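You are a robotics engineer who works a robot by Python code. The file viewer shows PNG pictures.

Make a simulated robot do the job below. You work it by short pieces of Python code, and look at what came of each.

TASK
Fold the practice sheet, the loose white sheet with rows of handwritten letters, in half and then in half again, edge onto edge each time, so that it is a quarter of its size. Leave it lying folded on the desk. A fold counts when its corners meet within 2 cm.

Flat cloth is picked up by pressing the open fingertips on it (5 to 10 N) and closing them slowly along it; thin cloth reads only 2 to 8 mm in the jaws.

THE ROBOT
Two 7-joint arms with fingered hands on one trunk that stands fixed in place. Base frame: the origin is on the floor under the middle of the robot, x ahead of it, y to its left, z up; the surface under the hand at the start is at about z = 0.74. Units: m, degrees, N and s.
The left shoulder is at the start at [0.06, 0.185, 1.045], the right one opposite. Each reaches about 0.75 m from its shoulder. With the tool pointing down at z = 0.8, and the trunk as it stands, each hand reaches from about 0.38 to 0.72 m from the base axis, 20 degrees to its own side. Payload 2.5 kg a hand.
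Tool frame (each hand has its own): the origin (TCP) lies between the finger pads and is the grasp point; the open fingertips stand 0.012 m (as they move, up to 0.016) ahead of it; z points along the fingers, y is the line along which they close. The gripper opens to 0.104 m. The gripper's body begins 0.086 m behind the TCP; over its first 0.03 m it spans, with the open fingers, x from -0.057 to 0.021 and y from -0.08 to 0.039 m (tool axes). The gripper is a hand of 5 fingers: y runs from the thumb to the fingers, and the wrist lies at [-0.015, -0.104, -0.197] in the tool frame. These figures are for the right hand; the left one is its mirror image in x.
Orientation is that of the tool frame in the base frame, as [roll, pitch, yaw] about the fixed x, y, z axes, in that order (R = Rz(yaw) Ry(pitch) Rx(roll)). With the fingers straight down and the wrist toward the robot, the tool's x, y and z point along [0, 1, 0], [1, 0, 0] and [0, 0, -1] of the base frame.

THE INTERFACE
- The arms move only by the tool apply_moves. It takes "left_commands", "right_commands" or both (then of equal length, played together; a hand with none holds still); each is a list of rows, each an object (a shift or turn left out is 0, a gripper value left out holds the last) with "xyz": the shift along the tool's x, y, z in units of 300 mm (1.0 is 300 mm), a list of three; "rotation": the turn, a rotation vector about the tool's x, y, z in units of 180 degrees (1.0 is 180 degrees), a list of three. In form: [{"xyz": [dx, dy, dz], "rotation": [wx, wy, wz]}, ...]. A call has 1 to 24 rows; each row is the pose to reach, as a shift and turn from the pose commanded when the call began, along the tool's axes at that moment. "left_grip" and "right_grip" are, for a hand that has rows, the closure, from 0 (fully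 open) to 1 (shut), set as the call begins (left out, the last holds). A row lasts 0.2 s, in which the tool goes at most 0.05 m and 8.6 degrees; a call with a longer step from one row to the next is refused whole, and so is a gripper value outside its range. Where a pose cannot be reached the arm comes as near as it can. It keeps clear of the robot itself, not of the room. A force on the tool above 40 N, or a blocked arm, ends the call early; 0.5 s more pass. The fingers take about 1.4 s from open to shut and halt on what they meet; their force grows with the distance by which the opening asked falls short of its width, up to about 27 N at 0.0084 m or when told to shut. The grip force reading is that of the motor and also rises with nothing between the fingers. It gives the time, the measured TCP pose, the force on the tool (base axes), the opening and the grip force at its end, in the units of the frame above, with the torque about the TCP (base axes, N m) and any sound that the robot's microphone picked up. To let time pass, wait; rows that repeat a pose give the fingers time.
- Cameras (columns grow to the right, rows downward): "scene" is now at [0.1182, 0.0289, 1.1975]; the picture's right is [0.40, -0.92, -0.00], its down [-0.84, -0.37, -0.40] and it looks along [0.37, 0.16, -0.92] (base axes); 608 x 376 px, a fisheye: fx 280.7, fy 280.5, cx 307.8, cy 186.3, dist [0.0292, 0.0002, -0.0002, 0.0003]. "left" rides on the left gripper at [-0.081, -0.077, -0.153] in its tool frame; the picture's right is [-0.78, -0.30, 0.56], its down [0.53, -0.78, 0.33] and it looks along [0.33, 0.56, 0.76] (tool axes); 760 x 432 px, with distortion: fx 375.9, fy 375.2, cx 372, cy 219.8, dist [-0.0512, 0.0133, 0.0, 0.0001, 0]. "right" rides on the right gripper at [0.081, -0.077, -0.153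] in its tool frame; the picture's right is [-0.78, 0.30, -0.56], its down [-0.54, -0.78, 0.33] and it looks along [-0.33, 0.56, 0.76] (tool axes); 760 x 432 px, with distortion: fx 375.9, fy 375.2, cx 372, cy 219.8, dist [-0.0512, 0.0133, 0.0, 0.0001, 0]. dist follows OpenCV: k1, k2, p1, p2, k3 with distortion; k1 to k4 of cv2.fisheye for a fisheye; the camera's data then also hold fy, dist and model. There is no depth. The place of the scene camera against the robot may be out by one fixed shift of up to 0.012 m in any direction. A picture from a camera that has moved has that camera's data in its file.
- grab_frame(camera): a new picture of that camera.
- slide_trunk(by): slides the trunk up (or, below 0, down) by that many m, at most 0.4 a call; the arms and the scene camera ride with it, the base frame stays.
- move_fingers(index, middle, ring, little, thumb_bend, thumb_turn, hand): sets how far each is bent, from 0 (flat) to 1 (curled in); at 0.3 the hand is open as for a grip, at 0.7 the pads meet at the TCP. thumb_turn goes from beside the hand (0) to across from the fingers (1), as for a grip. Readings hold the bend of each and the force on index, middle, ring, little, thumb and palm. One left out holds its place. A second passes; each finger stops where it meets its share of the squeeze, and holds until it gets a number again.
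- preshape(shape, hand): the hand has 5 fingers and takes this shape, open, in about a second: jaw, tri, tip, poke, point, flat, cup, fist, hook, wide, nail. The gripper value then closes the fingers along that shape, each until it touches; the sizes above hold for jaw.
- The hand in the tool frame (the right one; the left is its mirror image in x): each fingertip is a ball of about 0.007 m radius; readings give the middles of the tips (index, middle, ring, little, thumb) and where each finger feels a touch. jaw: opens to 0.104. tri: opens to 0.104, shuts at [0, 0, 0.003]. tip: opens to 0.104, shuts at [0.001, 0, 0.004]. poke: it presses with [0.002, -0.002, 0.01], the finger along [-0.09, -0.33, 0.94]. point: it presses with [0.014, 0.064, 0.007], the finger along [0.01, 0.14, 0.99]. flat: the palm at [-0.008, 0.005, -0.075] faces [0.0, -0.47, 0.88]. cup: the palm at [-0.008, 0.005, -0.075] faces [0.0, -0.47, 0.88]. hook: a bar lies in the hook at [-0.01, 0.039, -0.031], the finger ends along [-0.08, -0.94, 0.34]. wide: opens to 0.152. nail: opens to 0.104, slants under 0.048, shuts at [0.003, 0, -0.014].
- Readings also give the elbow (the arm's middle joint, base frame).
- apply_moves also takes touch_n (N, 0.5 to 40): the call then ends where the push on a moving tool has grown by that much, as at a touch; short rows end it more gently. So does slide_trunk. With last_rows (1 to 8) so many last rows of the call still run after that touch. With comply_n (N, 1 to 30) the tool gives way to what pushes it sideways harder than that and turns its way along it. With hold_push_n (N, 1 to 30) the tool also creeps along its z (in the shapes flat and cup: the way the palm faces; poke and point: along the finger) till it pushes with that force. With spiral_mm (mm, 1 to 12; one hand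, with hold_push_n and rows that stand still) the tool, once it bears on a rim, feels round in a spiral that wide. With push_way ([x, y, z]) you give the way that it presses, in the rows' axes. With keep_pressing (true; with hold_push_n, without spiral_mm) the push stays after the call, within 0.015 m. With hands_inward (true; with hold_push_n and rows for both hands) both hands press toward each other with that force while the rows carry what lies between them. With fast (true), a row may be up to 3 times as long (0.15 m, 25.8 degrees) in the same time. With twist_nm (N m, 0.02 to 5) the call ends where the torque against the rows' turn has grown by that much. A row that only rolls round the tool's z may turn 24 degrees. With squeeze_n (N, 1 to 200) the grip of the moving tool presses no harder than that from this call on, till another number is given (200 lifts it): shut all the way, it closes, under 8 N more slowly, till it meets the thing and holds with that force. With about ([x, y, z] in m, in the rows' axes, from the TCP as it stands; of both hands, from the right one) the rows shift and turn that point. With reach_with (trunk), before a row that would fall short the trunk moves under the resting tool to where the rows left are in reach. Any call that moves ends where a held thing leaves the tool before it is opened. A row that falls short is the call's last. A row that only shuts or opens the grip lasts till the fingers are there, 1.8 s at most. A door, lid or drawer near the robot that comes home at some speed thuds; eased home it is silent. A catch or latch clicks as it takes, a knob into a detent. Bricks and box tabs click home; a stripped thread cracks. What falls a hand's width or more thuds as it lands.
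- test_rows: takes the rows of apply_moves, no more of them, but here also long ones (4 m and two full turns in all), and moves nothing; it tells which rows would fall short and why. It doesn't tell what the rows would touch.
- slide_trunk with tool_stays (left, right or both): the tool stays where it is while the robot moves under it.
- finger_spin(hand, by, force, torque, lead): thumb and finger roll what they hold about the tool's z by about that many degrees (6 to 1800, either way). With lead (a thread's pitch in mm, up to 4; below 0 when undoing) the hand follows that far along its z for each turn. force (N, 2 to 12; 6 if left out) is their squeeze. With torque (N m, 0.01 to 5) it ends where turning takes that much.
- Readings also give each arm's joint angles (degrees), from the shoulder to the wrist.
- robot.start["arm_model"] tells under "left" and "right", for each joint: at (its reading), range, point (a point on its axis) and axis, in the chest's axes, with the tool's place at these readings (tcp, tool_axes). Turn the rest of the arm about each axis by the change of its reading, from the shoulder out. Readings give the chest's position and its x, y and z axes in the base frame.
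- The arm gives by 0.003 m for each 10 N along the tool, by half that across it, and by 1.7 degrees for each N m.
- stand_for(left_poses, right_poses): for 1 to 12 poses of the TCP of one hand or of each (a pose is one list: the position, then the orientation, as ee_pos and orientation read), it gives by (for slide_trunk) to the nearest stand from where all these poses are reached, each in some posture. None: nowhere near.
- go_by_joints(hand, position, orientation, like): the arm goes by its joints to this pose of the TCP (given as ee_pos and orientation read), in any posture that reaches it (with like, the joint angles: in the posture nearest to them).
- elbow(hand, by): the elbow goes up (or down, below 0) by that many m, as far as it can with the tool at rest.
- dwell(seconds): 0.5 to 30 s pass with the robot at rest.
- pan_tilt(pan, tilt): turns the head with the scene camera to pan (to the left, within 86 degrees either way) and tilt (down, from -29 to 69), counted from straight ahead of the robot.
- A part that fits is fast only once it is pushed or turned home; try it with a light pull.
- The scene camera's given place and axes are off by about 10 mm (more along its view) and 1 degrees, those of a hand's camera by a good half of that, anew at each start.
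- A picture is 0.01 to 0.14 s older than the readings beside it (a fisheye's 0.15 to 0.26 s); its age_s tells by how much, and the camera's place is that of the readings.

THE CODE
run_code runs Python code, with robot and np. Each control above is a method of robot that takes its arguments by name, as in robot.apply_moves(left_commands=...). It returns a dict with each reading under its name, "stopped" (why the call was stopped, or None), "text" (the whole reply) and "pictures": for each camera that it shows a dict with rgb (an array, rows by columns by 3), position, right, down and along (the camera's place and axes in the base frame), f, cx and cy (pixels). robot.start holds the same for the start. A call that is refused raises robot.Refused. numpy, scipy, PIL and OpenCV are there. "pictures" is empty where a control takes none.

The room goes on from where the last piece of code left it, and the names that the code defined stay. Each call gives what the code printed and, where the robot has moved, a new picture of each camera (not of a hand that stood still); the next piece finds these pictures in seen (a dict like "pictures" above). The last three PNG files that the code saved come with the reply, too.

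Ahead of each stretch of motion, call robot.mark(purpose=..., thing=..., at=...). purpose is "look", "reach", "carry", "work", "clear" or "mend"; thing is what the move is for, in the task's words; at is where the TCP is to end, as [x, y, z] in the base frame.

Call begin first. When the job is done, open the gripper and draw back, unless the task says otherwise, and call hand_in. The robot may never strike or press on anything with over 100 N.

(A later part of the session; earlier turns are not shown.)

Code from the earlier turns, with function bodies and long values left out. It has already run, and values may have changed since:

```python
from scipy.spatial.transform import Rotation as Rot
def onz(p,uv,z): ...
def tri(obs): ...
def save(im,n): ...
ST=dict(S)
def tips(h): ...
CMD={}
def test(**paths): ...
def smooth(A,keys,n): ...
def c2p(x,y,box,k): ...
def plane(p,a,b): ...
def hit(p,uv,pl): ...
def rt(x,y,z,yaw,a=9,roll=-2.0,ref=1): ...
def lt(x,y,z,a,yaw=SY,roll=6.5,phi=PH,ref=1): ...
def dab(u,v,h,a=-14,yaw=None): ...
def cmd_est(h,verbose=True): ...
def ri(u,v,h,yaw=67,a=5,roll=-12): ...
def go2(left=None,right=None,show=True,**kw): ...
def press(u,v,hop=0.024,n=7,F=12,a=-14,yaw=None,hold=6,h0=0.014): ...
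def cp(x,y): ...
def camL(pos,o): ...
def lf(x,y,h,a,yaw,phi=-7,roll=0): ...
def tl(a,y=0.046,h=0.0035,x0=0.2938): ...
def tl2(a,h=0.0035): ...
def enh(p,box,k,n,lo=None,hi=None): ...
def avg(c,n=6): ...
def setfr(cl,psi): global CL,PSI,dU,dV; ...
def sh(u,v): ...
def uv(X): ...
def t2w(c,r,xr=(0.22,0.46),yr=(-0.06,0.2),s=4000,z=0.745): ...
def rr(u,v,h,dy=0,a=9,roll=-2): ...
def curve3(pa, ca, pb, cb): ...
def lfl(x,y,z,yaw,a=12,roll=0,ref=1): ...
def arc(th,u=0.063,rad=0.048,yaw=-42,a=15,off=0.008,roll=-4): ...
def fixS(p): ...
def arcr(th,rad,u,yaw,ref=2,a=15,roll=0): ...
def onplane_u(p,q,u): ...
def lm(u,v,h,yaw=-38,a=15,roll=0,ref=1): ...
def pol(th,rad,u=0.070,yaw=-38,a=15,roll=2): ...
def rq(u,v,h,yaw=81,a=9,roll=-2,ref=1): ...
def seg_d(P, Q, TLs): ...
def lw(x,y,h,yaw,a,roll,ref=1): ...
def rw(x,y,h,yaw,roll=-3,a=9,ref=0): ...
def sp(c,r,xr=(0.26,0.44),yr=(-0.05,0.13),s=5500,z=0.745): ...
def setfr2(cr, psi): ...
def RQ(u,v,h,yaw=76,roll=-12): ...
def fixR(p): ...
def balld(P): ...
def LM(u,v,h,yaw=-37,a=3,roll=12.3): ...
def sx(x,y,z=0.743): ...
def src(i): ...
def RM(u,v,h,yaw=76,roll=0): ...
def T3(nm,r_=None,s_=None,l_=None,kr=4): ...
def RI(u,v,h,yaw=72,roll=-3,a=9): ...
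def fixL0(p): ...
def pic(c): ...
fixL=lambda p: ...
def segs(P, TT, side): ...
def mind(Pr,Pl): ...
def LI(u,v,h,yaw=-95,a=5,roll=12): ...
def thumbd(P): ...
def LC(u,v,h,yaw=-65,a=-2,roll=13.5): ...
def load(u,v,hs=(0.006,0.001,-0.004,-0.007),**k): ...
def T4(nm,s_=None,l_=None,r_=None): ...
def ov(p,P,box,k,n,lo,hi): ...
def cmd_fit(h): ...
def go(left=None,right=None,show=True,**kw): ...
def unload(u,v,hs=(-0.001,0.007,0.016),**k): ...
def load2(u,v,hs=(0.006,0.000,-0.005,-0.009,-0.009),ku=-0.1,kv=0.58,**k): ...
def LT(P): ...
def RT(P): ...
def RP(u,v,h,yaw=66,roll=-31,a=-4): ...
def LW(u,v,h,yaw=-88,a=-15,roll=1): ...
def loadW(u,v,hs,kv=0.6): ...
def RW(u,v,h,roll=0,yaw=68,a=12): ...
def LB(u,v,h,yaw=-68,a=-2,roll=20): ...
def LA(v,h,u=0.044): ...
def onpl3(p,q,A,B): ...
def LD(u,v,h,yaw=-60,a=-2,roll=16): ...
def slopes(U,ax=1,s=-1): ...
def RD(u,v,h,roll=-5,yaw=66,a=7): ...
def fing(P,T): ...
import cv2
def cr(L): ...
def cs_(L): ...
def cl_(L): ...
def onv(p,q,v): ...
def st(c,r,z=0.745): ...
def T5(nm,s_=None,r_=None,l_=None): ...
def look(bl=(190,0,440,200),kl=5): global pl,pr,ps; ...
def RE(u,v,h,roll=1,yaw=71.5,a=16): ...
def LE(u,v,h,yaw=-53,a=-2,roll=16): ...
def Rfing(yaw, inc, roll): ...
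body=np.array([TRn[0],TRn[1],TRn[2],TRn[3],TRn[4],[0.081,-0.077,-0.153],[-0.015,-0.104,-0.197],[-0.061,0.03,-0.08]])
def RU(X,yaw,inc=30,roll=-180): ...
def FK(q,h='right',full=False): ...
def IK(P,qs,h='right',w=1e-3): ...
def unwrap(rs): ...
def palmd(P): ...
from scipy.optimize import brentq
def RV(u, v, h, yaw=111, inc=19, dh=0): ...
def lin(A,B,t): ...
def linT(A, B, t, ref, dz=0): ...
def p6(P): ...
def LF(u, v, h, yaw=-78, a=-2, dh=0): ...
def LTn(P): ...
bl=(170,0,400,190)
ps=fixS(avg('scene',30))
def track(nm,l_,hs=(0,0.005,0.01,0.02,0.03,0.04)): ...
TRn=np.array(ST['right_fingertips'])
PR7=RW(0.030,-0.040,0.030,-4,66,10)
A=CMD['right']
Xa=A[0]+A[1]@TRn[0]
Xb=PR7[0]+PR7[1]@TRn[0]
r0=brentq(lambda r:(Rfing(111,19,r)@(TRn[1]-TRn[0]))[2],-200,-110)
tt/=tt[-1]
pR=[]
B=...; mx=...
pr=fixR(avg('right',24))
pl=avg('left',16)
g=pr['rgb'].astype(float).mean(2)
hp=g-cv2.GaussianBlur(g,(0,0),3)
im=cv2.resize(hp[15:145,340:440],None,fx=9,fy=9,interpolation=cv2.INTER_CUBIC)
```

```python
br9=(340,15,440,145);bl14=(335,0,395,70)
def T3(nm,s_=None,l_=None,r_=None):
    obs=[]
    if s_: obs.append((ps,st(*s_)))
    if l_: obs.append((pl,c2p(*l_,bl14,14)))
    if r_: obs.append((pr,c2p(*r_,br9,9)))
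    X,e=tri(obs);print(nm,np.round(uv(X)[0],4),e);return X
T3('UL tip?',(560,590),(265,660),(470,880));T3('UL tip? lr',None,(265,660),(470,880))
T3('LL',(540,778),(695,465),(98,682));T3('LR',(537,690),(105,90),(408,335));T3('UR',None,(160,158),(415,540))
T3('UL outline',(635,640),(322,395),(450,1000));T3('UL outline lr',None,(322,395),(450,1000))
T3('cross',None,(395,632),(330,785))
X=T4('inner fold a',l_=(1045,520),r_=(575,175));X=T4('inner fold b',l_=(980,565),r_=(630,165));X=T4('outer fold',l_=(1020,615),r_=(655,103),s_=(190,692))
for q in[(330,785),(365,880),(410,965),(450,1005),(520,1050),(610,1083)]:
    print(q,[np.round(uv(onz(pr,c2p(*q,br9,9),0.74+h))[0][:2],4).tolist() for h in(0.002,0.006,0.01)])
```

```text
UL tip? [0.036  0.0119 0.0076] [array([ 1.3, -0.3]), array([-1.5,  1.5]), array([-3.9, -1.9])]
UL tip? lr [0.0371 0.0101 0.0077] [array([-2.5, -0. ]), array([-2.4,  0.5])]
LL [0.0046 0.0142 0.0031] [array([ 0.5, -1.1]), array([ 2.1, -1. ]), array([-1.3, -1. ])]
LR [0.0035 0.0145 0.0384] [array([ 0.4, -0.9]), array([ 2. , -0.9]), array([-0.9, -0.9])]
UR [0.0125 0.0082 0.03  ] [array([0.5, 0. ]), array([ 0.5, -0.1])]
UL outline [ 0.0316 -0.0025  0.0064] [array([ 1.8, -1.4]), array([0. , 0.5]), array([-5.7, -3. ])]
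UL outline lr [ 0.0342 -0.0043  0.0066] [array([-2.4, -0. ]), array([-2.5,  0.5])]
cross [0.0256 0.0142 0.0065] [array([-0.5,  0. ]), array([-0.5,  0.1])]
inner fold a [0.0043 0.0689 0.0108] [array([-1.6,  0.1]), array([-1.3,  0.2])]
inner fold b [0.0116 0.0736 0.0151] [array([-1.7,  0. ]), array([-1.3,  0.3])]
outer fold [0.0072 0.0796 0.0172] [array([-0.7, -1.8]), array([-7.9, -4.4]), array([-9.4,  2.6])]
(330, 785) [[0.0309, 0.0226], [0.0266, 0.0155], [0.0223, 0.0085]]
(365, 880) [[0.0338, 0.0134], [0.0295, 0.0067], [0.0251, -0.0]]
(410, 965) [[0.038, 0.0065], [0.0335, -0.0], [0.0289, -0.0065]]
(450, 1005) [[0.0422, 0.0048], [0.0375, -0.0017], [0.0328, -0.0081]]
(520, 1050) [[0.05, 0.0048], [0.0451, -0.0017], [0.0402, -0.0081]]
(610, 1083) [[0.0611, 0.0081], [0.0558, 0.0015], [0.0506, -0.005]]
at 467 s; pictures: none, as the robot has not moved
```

```python
PL10=LE(0.069,0.0795,0.0052,-68,-2,16)
pL=smooth(CMD['left'],[LE(0.055,0.085,0.028,-67),LE(0.068,0.0802,0.014,-68),PL10],8)
PR8=RW(0.054,0.0075,0.0080,-14,54,8)
print(np.round(RT(PR8),4),np.round(PR8[0]+body[4:6]@PR8[1].T,3),np.round(LT(PL10)[:2],4),palmd(PL10))
pR=smooth(CMD['right'],[RW(0.047,-0.010,0.021,-11,57,8.5),RW(0.0535,0.005,0.015,-14,54,8),PR8],10)
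test(left=pL,right=pR+[RW(0.0,0.008,0.008,-14,54,8)])
for P in(PR8,RW(0.0,0.008,0.008,-14,54,8)):
    th=np.linspace(TRn[4],np.array([0.025,-0.02,-0.095]),6)@P[1].T+P[0];print(np.round(th,3).tolist());print(np.round(IK(P,np.array(ST['right_joint angles'],float))[0]))
```

```text
[[ 0.054   0.0075  0.008 ]
 [ 0.0791  0.0079  0.0129]
 [ 0.0914 -0.0099  0.0211]
 [ 0.096  -0.0377  0.0364]
 [-0.1088 -0.0633  0.0329]] [[ 0.216 -0.034  0.773]
 [ 0.2   -0.074  0.837]] [[0.069  0.0795 0.0052]
 [0.0952 0.0809 0.0061]] [0.031 0.017]
every row is in reach
left fingertips at the last pose, as now bent (base frame): [[0.409, 0.09, 0.745], [0.434, 0.09, 0.745], [0.449, 0.104, 0.757], [0.457, 0.13, 0.776], [0.254, 0.178, 0.782]]
right fingertips at the last pose, as now bent (base frame): [[0.332, 0.026, 0.748], [0.357, 0.024, 0.753], [0.368, 0.005, 0.761], [0.37, -0.024, 0.777], [0.163, -0.026, 0.771]]
[[0.216, -0.034, 0.773], [0.231, -0.039, 0.779], [0.247, -0.045, 0.785], [0.262, -0.05, 0.791], [0.277, -0.056, 0.797], [0.292, -0.061, 0.803]]
[   1.   37.  -38.  127. -159.   55.  172.]
[[0.163, -0.027, 0.773], [0.178, -0.033, 0.779], [0.193, -0.038, 0.785], [0.208, -0.044, 0.791], [0.223, -0.05, 0.797], [0.238, -0.055, 0.803]]
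[ -21.   24.  -25.  135. -164.   59.  155.]
at 467 s; pictures: scene
```

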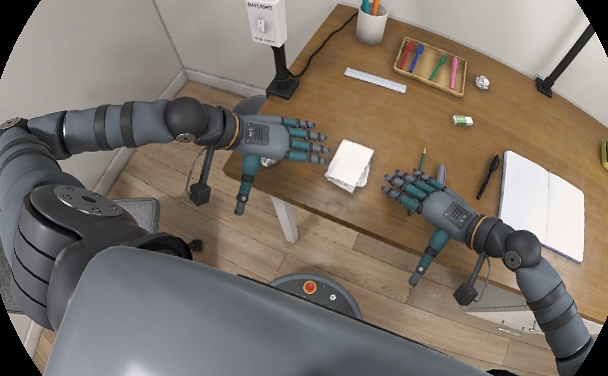

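```python
for yaw in(64,68,72):
    for P in(RW(0.054,0.0075,0.008,-15,yaw,8),RW(0.0,0.008,0.008,-15,yaw,8)):
        print(yaw,np.round(IK(P,np.array(ST['right_joint angles'],float))[0]),np.round(RT(P)[1],4),np.round(P[0]+body[4:6]@P[1].T,3).tolist())
P=RW(0.054,0.0075,0.008,-15,68,8);print(np.round(np.linspace(TRn[4],np.array([0.025,-0.02,-0.095]),6)@P[1].T+P[0],3).tolist())
```

```text
64 [  10.   44.  -43.  122. -143.   48.  162.] [0.0786 0.0123 0.0133] [[0.228, -0.062, 0.771], [0.218, -0.104, 0.835]]
64 [  -2.   45.  -40.  131. -154.   49.  166.] [0.0246 0.0128 0.0133] [[0.174, -0.056, 0.771], [0.165, -0.098, 0.835]]
68 [  14.   46.  -46.  119. -136.   46.  157.] [0.0782 0.014  0.0133] [[0.234, -0.073, 0.771], [0.227, -0.116, 0.835]]
68 [   3.   47.  -43.  129. -147.   47.  162.] [0.0242 0.0145 0.0133] [[0.18, -0.067, 0.771], [0.174, -0.11, 0.835]]
72 [  18.   47.  -48.  116. -128.   44.  150.] [0.0777 0.0156 0.0133] [[0.241, -0.083, 0.771], [0.237, -0.127, 0.835]]
72 [   7.   49.  -45.  127. -139.   45.  156.] [0.0237 0.0161 0.0133] [[0.187, -0.077, 0.771], [0.183, -0.12, 0.835]]
[[0.234, -0.073, 0.771], [0.25, -0.074, 0.777], [0.266, -0.076, 0.784], [0.282, -0.078, 0.79], [0.298, -0.079, 0.796], [0.313, -0.081, 0.802]]
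at 467 s; pictures: none, as the robot has not moved
```

```python
def RX(u,v,h,roll=-16,yaw=68,a=8): return RW(u,v,h,roll,yaw,a)
PR8=RX(0.054,0.0070,0.0080)
pR=smooth(CMD['right'],[RX(0.046,-0.013,0.020,-12,67.5,8.5),RX(0.0535,0.003,0.0135),PR8],11)
test(left=pL,right=pR)
robot.mark(purpose='work',thing='practice sheet (press the fold, smooth the inner corner)',at=PR8[0].tolist())
go2(left=pL,right=pR);bR2=(260,0,500,200);bl=(250,0,460,180);look(bl)
```

```text
every row is in reach
left fingertips at the last pose, as now bent (base frame): [[0.409, 0.09, 0.745], [0.434, 0.09, 0.745], [0.449, 0.104, 0.757], [0.457, 0.13, 0.776], [0.254, 0.178, 0.782]]
right fingertips at the last pose, as now bent (base frame): [[0.386, 0.019, 0.748], [0.41, 0.024, 0.754], [0.425, 0.008, 0.763], [0.433, -0.02, 0.779], [0.233, -0.072, 0.768]]
stopped: None t 470.1 chest [0.0015, 0.0013, 1.0885]
left [0.3879, 0.1847, 0.7293] [-178.3, -16.1, 22.1] F [-0.8, 1.4, 1.7] w 0.1675 g 0.0 ff [0.1, 0.0, 0.1, 0.1, 0.0, 0.1] q [25.1, 66.3, -51.9, 116.8, 60.7, -40.9, -28.8]
right [0.3705, -0.0679, 0.721] [171.3, 16.0, 157.5] F [0.0, -1.4, 1.7] w 0.1647 g 0.0 ff [0.0, 0.0, 0.0, 0.0, 0.0, 0.0] q [8.4, 43.0, -38.9, 120.3, -137.3, 48.0, 152.1]
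R [[0.0543, 0.0077, 0.0093], [0.0784, 0.014, 0.0151]] [0.0, -1.4, 1.7]
L [[0.0703, 0.0778, 0.0077], [0.0968, 0.0815, 0.0076], [0.1092, 0.0967, 0.0188]] [-0.8, 1.4, 1.7]
at 470 s; pictures: scene, right, left, r.png, s.png, l.png
```

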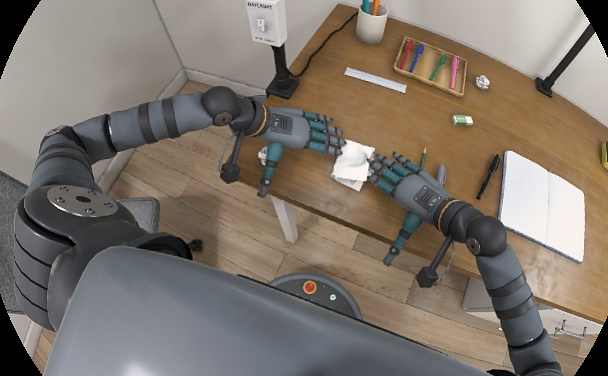

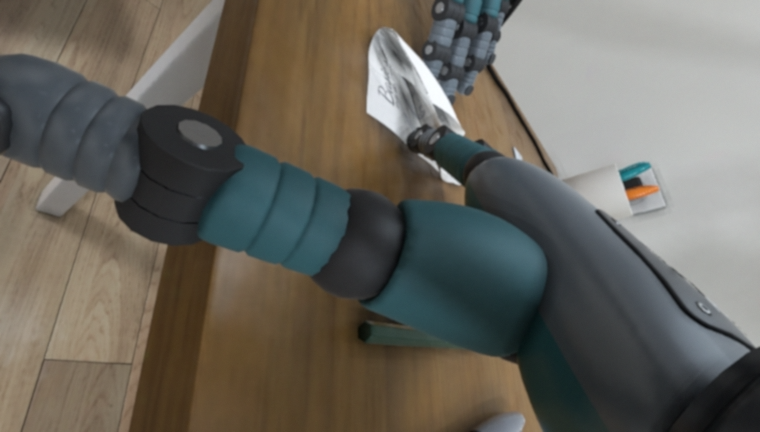

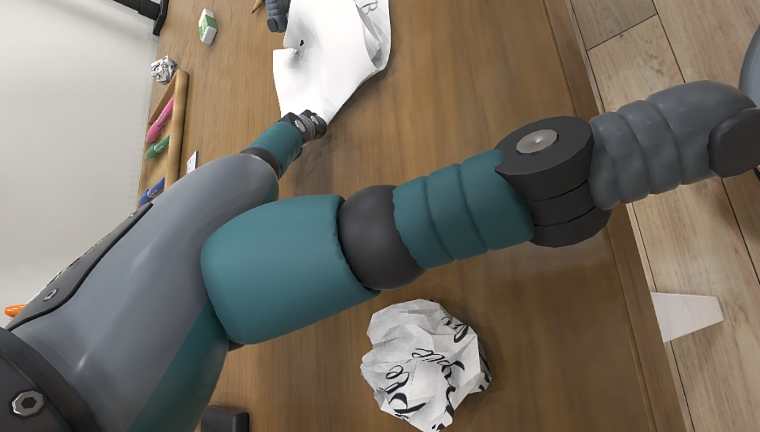

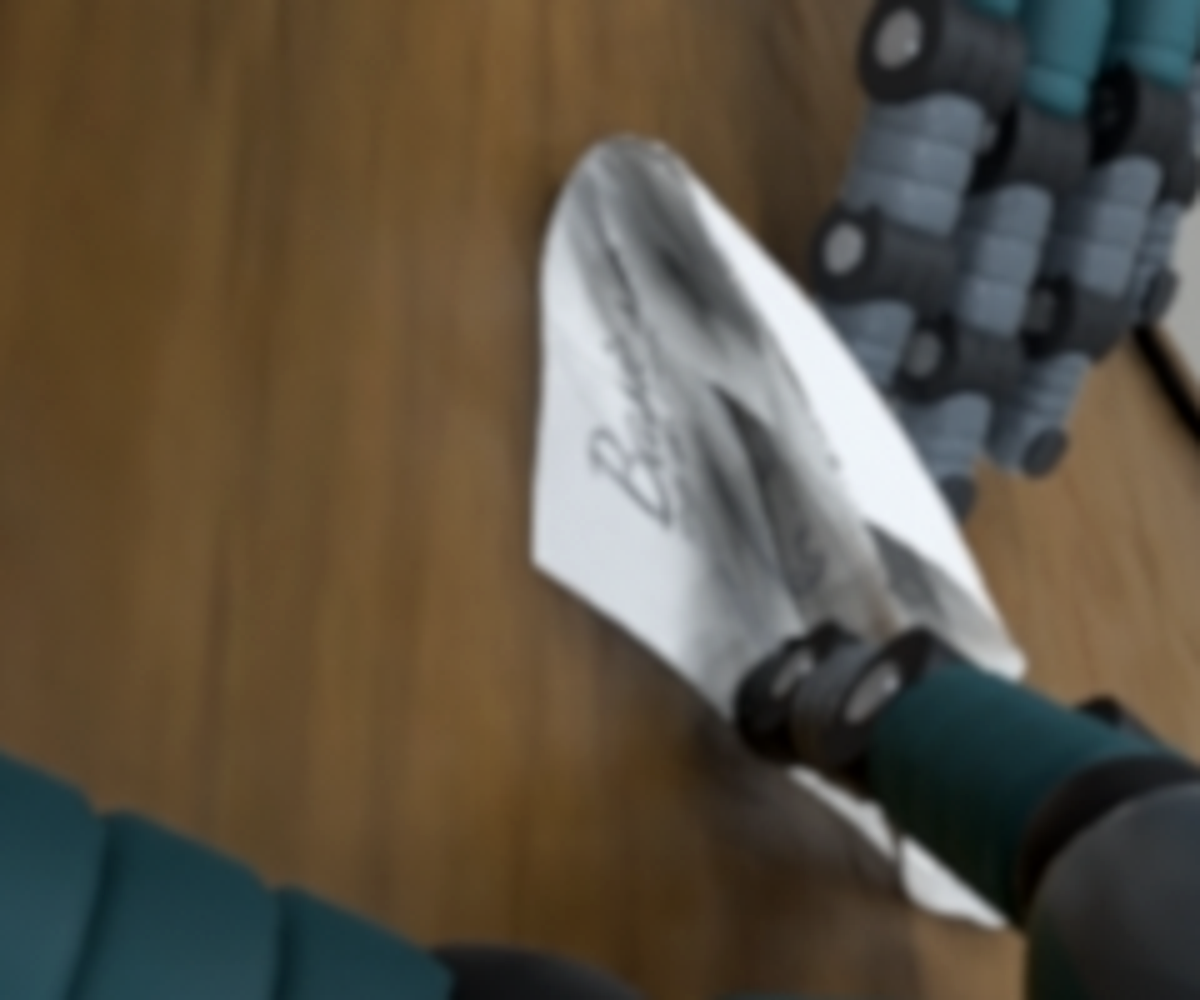

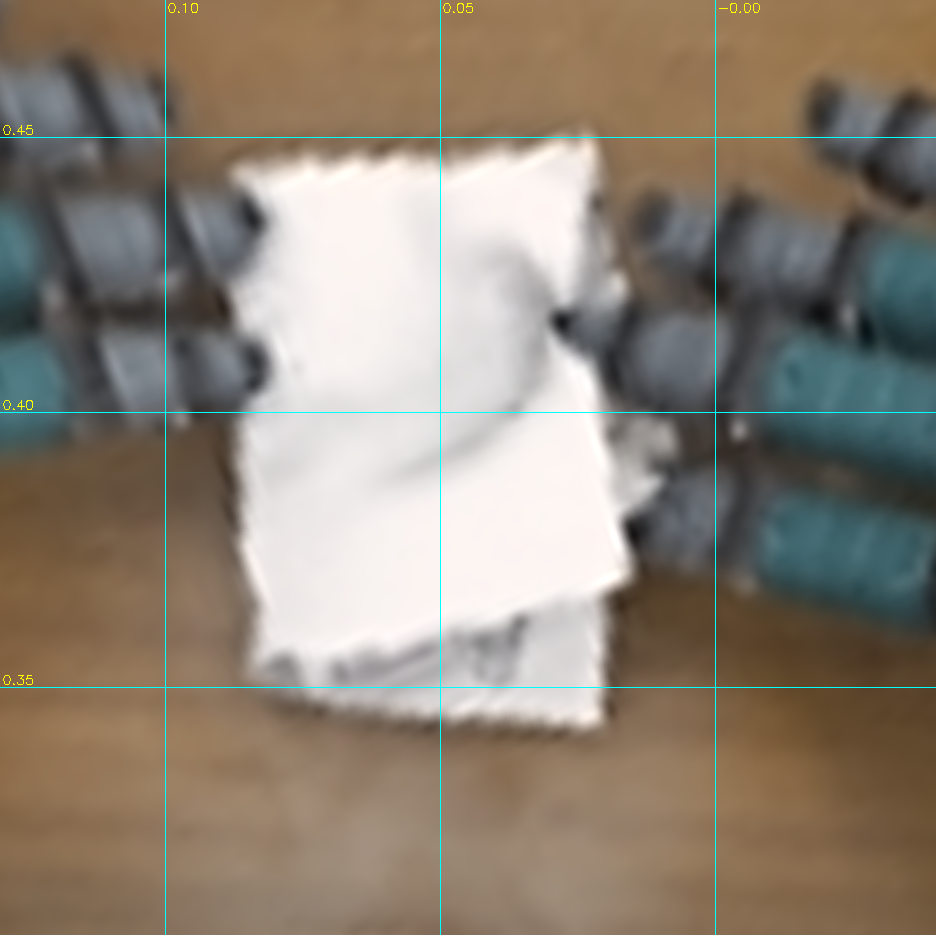

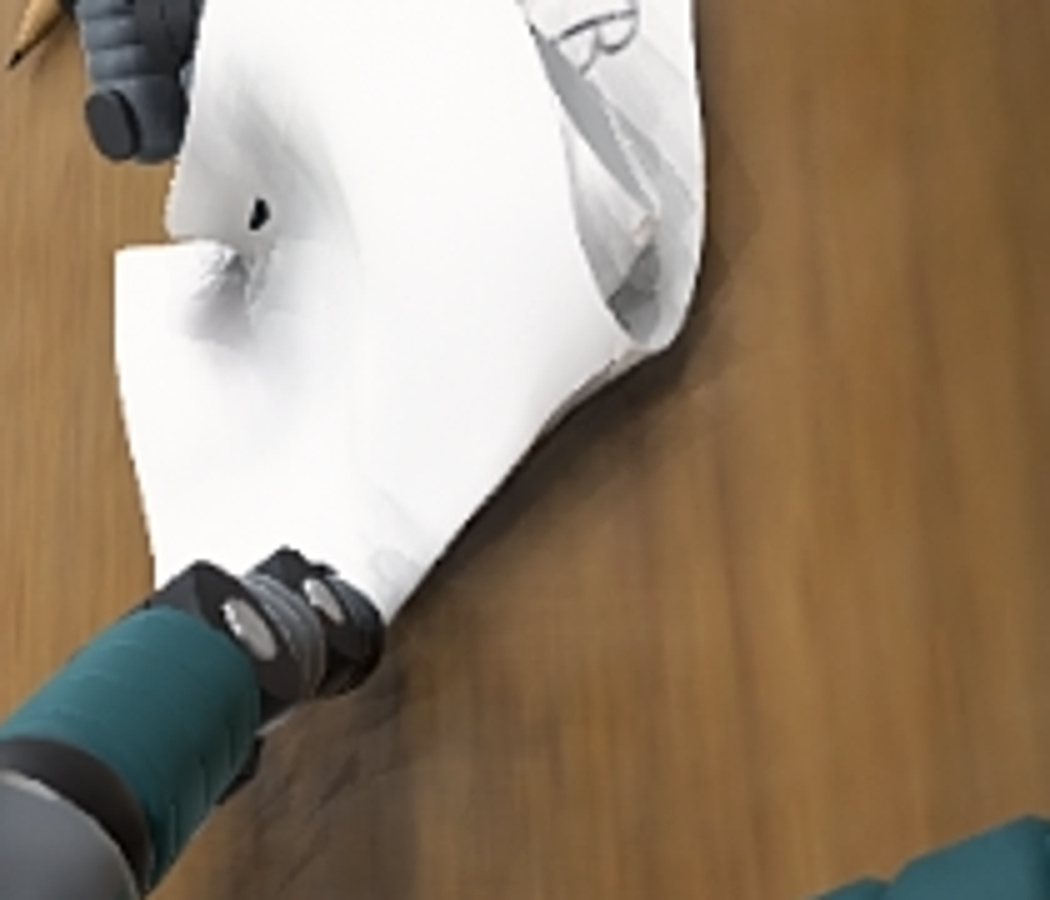

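```python
PR9=RX(0.036,-0.036,0.026,-8,68,9)
pR=smooth(CMD['right'],[RX(0.054,0.0035,0.0125),RX(0.052,-0.010,0.017,-14),PR9],8)
robot.mark(purpose='mend',thing='practice sheet (free its top edge)',at=PR9[0].tolist())
go2(left=[PL10]*8,right=pR);bR2=(260,0,500,200);look(bl)
```

```text
stopped: stopped in row 6 (right hand): the held thing left the tool; the commanded pose is now the measured one t 471.7 chest [0.0019, 0.0014, 1.0885]
left [0.3877, 0.1842, 0.7291] [-178.6, -15.9, 22.0] F [0.2, 0.2, 2.5] w 0.1672 g 0.1 ff [0.0, 0.0, 0.0, 0.1, 0.1, 0.0] q [25.0, 66.3, -51.9, 116.9, 60.9, -40.6, -29.0]
right [0.361, -0.0917, 0.7311] [171.5, 12.2, 157.6] F [-0.2, 0.2, 0.4] w 0.1647 g 0.1 ff [0.1, 0.1, 0.0, 0.0, 0.1, 0.0] q [7.9, 49.2, -35.8, 121.7, -127.0, 47.5, 150.2]
stopped: None t 473.1 chest [0.0017, 0.0012, 1.0885]
left [0.3881, 0.1856, 0.7294] [-177.9, -16.8, 21.9] F [0.6, 0.5, 0.6] w 0.1673 g 0.3 ff [0.2, 0.2, 0.0, 0.0, 0.0, 0.0] q [25.0, 66.0, -51.9, 117.5, 58.7, -41.5, -27.6]
right [0.3471, -0.1093, 0.7354] [170.9, 8.1, 158.3] F [0.9, 0.3, 0.1] w 0.1647 g 0.0 ff [0.1, 0.1, 0.0, 0.0, 0.1, 0.0] q [6.1, 54.9, -33.7, 122.4, -116.7, 45.4, 146.6]
R [[0.0378, -0.0371, 0.0267], [0.0624, -0.0306, 0.0296]] [0.9, 0.3, 0.1]
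L [[0.07, 0.0794, 0.0063], [0.0967, 0.0821, 0.0071], [0.109, 0.0972, 0.0185]] [0.6, 0.5, 0.6]
at 473 s; pictures: scene, right, r.png, s.png, l.png
```

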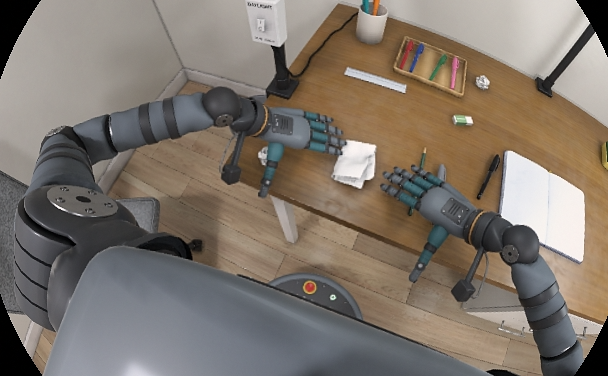

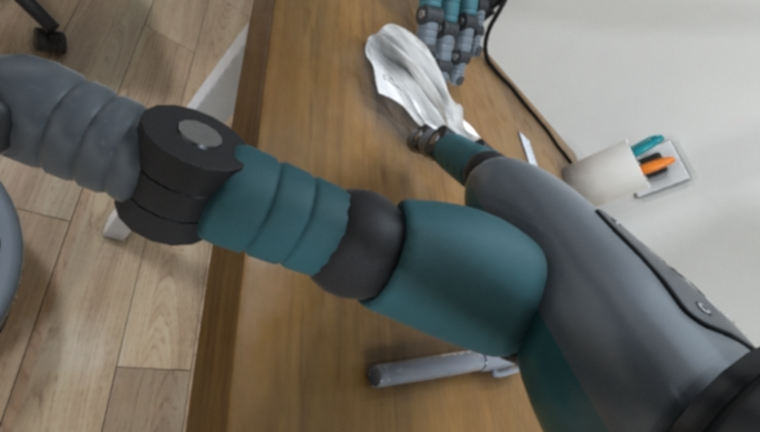

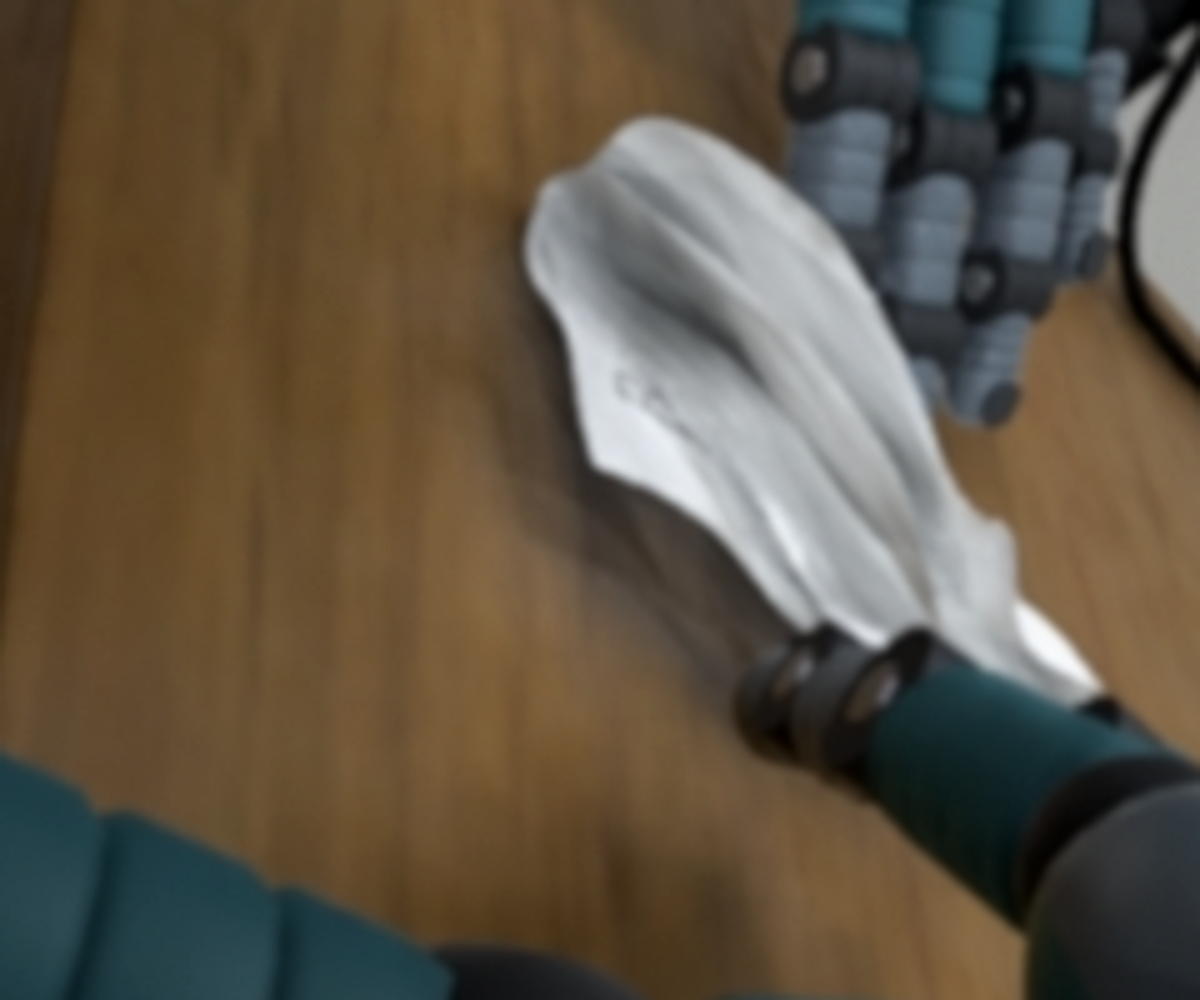

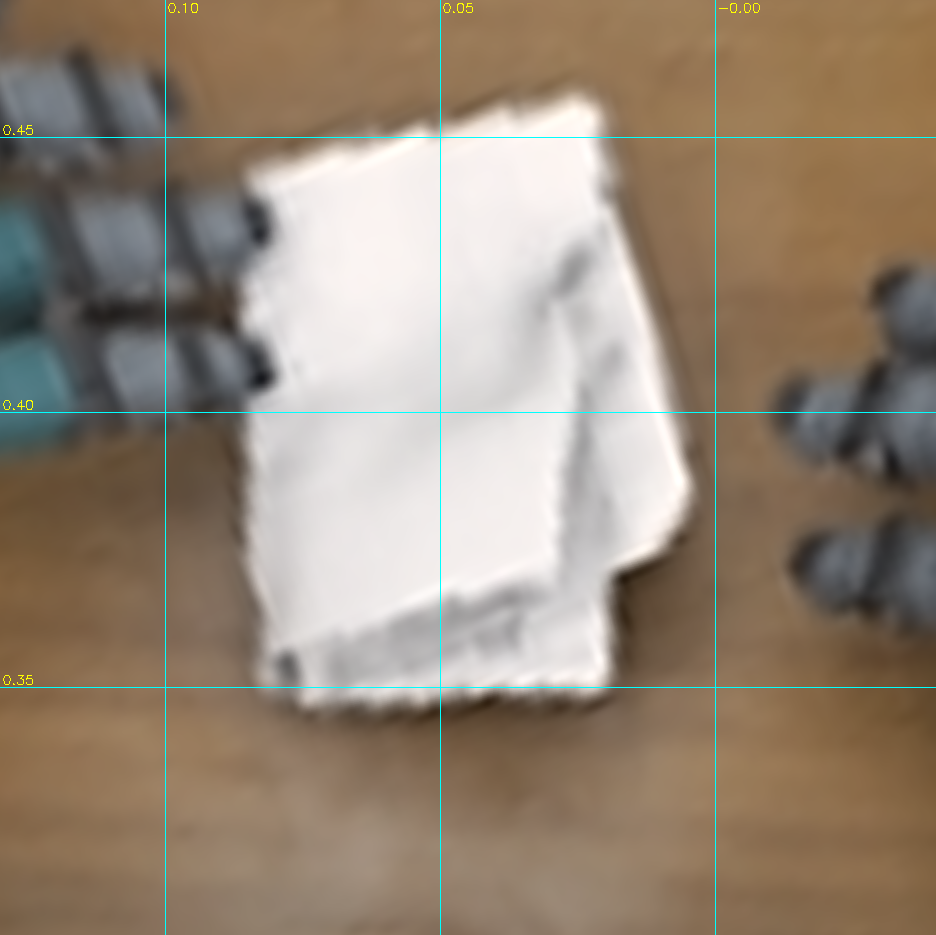

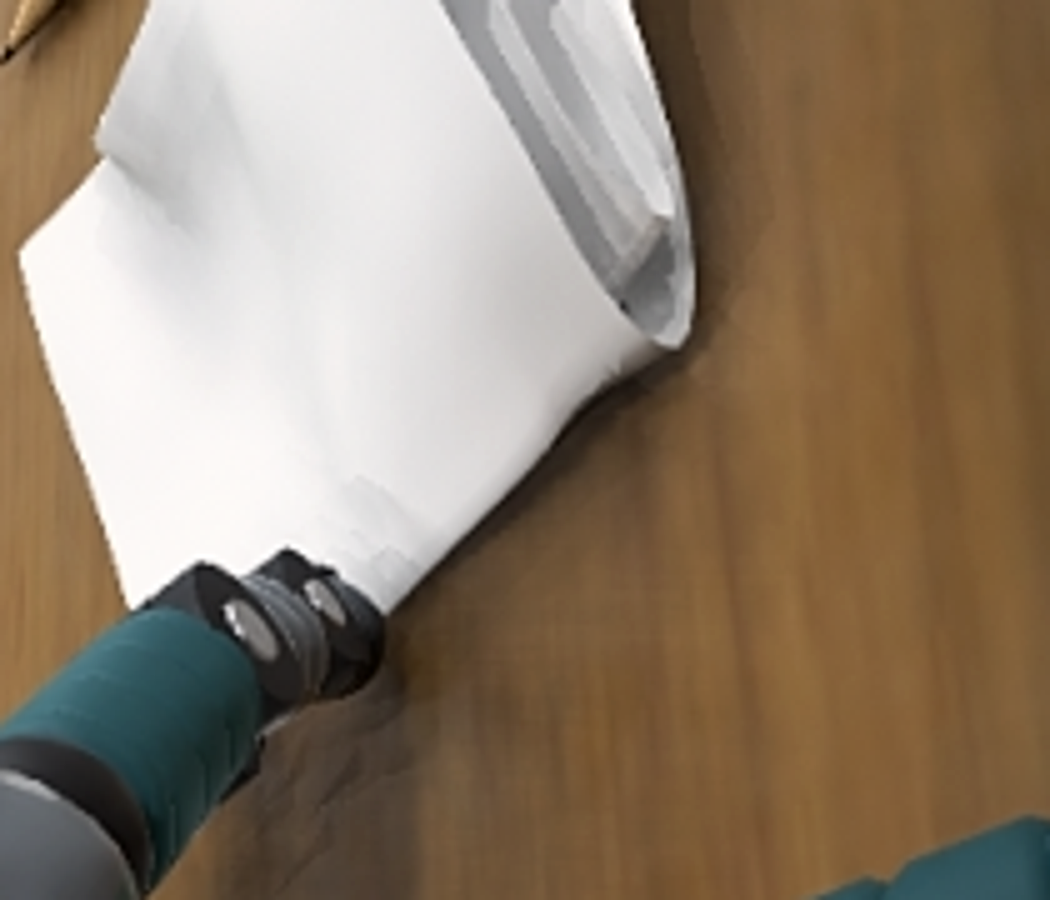

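```python
PL9=LE(0.022,0.088,0.044,-66)
pL=smooth(CMD['left'],[LE(0.068,0.082,0.015,-68),LE(0.05,0.088,0.033,-67),PL9],8)
robot.mark(purpose='clear',thing='practice sheet',at=PL9[0].tolist())
go2(left=pL);bl=(190,0,420,190);look(bl)
```

```text
stopped: stopped in row 4 (left hand): the held thing left the tool; the commanded pose is now the measured one t 474.2 chest [0.002, 0.0012, 1.0885]
left [0.3863, 0.1882, 0.7398] [-177.5, -16.8, 21.6] F [-0.2, -0.5, -0.6] w 0.1671 g 0.2 ff [0.0, 0.0, 0.0, 0.0, 0.0, 0.0] q [25.7, 67.6, -51.1, 119.4, 59.8, -42.8, -27.0]
stopped: None t 476.4 chest [0.0016, 0.0013, 1.0885]
left [0.3397, 0.1978, 0.7673] [-177.6, -16.4, 23.6] F [-0.6, -0.5, -0.2] w 0.1671 g 0.1 ff [0.0, 0.0, 0.0, 0.1, 0.0, 0.0] q [20.1, 80.2, -49.2, 131.9, 56.2, -38.1, -16.5]
R [[0.0379, -0.0369, 0.0269], [0.0625, -0.0305, 0.0299]] [-0.6, 0.0, 0.6]
L [[0.0236, 0.0875, 0.0439], [0.0482, 0.0911, 0.0429], [0.0621, 0.1065, 0.0557]] [-0.6, -0.5, -0.2]
at 476 s; pictures: scene, left, r.png, s.png, l.png
```

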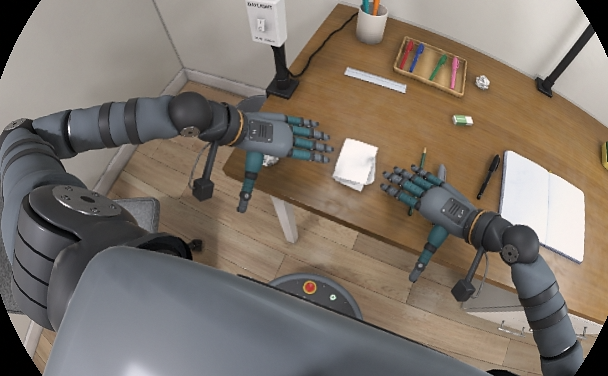

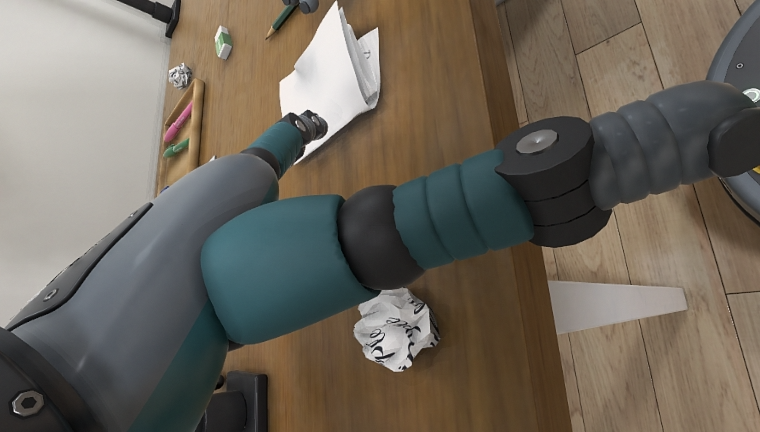

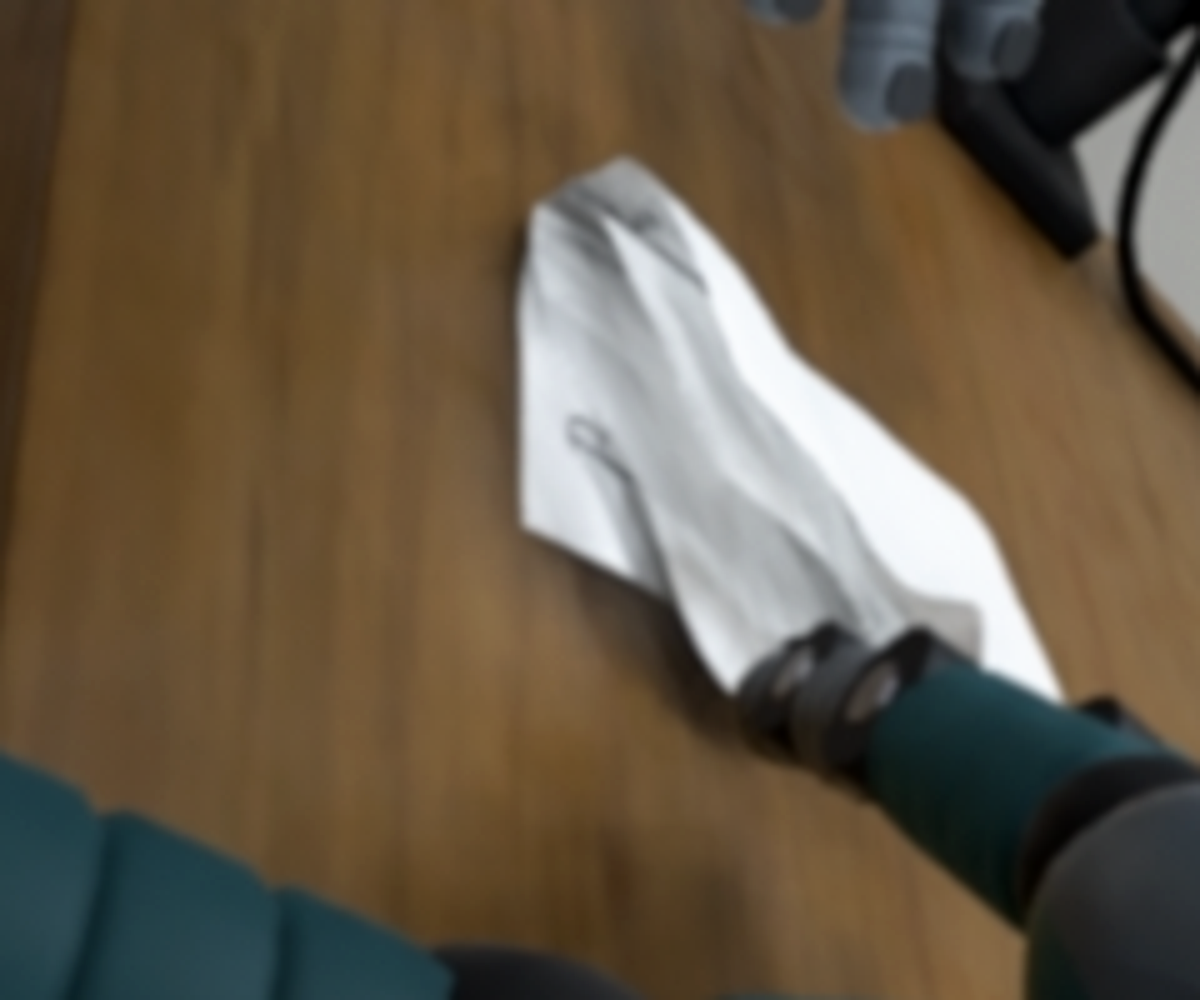

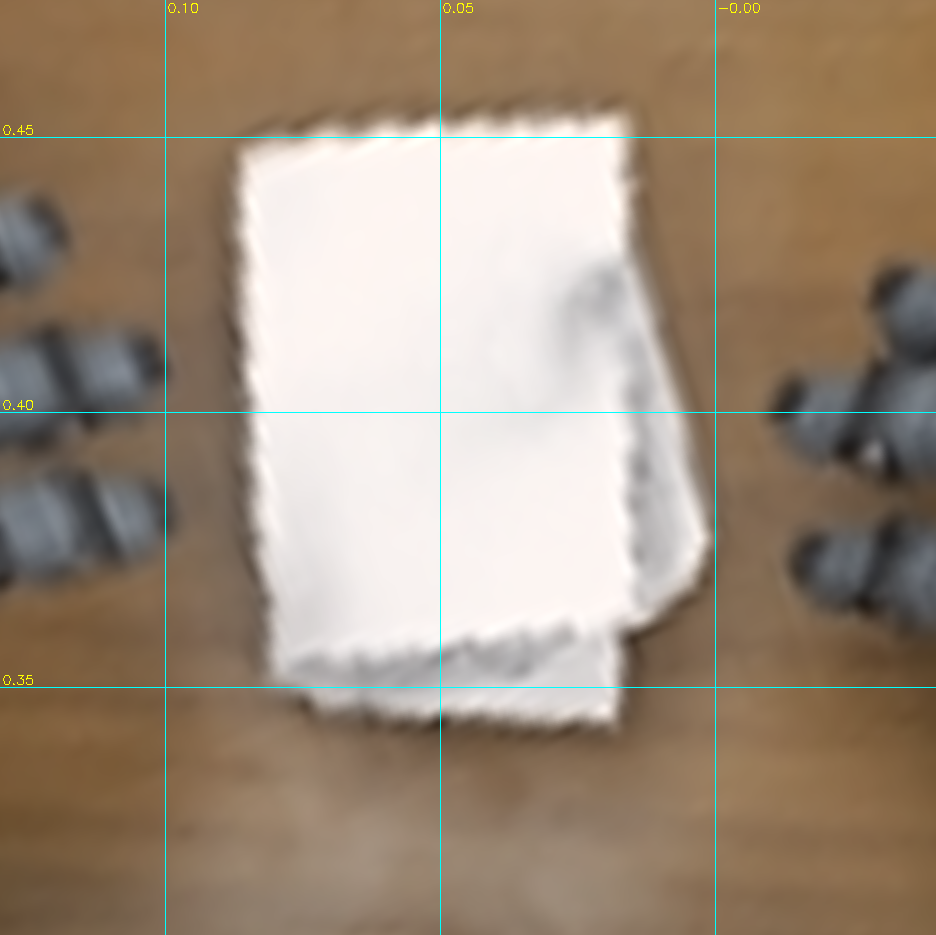

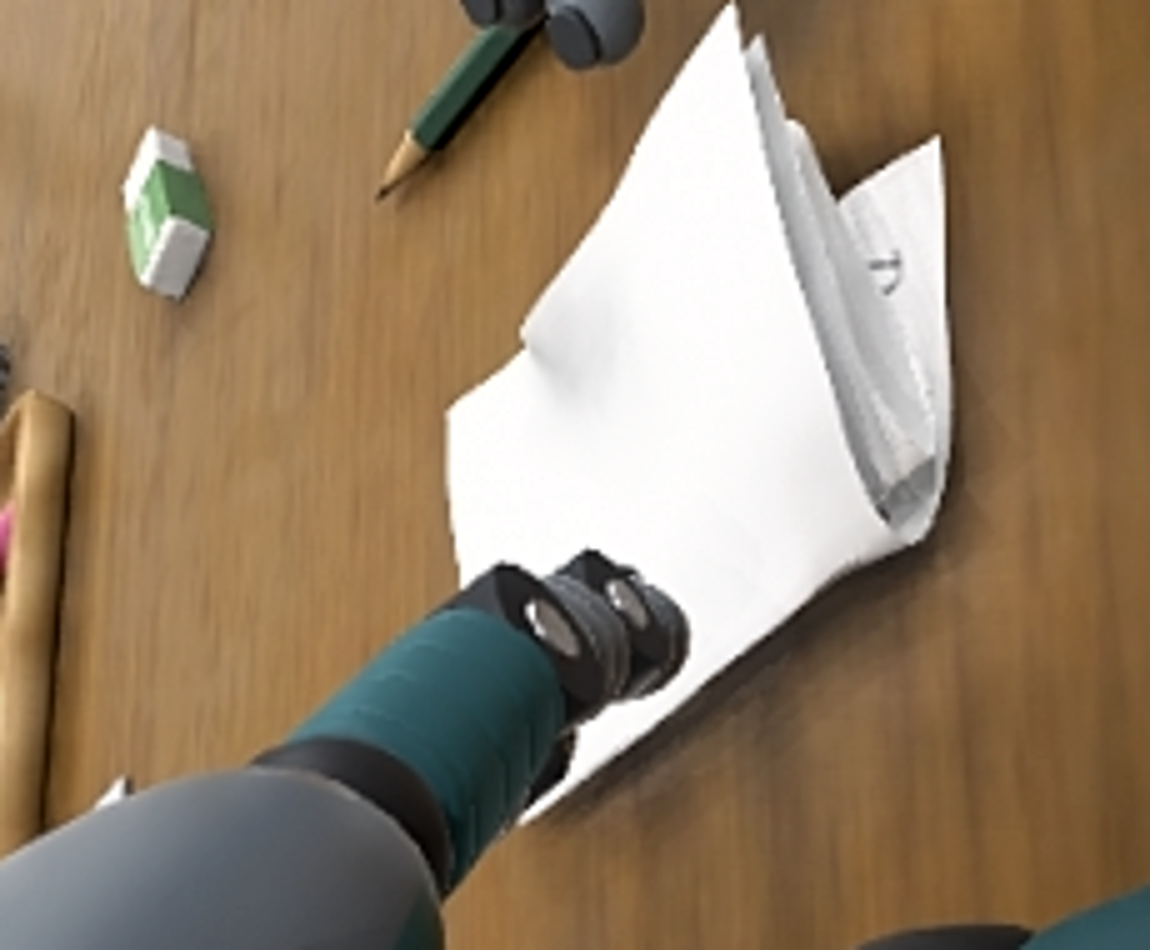

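```python
setfr2(np.array([0.341,0.0175]),2.5)
LLb=T4('LL',s_=(620,722),l_=(940,135),r_=(523,528))
LRt=T4('LR',l_=(733,3),r_=(740,375))
URt=T4('UR',l_=(760,35),r_=(730,478))
CRt=T4('CR',s_=(630,115),l_=(447,410))
F1=T4('fold far',s_=(240,148),l_=(522,826));F1=T4('fold far',s_=(240,148),r_=(980,505))
F0=T4('fold near',s_=(272,678),l_=(920,540),r_=(580,178))
X=T4('cross',l_=(840,200),r_=(672,600),s_=(625,635))
X=T4('kink',l_=(520,335),r_=(980,605))
X=T4('inner fold a',l_=(935,460),r_=(545,200));X=T4('inner fold b',l_=(880,495),r_=(605,215))
print(np.round(uv(tips('right'))[:2],4),np.round(uv(tips('left'))[:2],4))
```

```text
LL [ 0.0063 -0.0006  0.002 ] [array([ 0.4, -1. ]), array([ 2.3, -1. ]), array([-0.5, -0.8])]
LR [ 0.0086 -0.0017  0.037 ] [array([0.3, 0. ]), array([ 0.3, -0.1])]
UR [ 0.0149 -0.0077  0.0283] [array([-0.7, -0.1]), array([-0.7,  0.1])]
CR [ 0.1004 -0.005   0.0258] [array([-0.2, -0.8]), array([ 1.5, -1.3])]
fold far [0.1074 0.0642 0.0098] [array([-0.1, -0.3]), array([ 0.6, -0.5])]
fold far [0.108  0.0605 0.0157] [array([ 2. , -1.5]), array([-5.1, -3. ])]
fold near [0.0128 0.0634 0.0112] [array([-0.3, -1.2]), array([-2.5, -2.7]), array([-4.7,  0.7])]
cross [ 0.0248 -0.0029  0.0052] [array([ 1.4, -2.6]), array([ 1.2, -2.4]), array([-6.9, -2.6])]
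kink [0.072  0.0031 0.0305] [array([-0.1, -0. ]), array([-0., -0.])]
inner fold a [0.0086 0.056  0.0107] [array([-1.5,  0. ]), array([-1.3,  0. ])]
inner fold b [0.0171 0.0572 0.0135] [array([-2.6, -0. ]), array([-2.3,  0.2])]
[[ 0.022  -0.0412  0.0269]
 [ 0.0473 -0.0384  0.0299]] [[0.0263 0.084  0.0439]
 [0.0512 0.084  0.0429]]
at 476 s; pictures: none, as the robot has not moved
```

```python
pr=fixR(avg('right',16));pl=avg('left',12)
enh(pr,(355,22,425,112),12,'r.png',90,245);enh(pl,(330,0,390,120),9,'l.png',90,250)
```

```text
at 476 s; pictures: r.png, l.png
```

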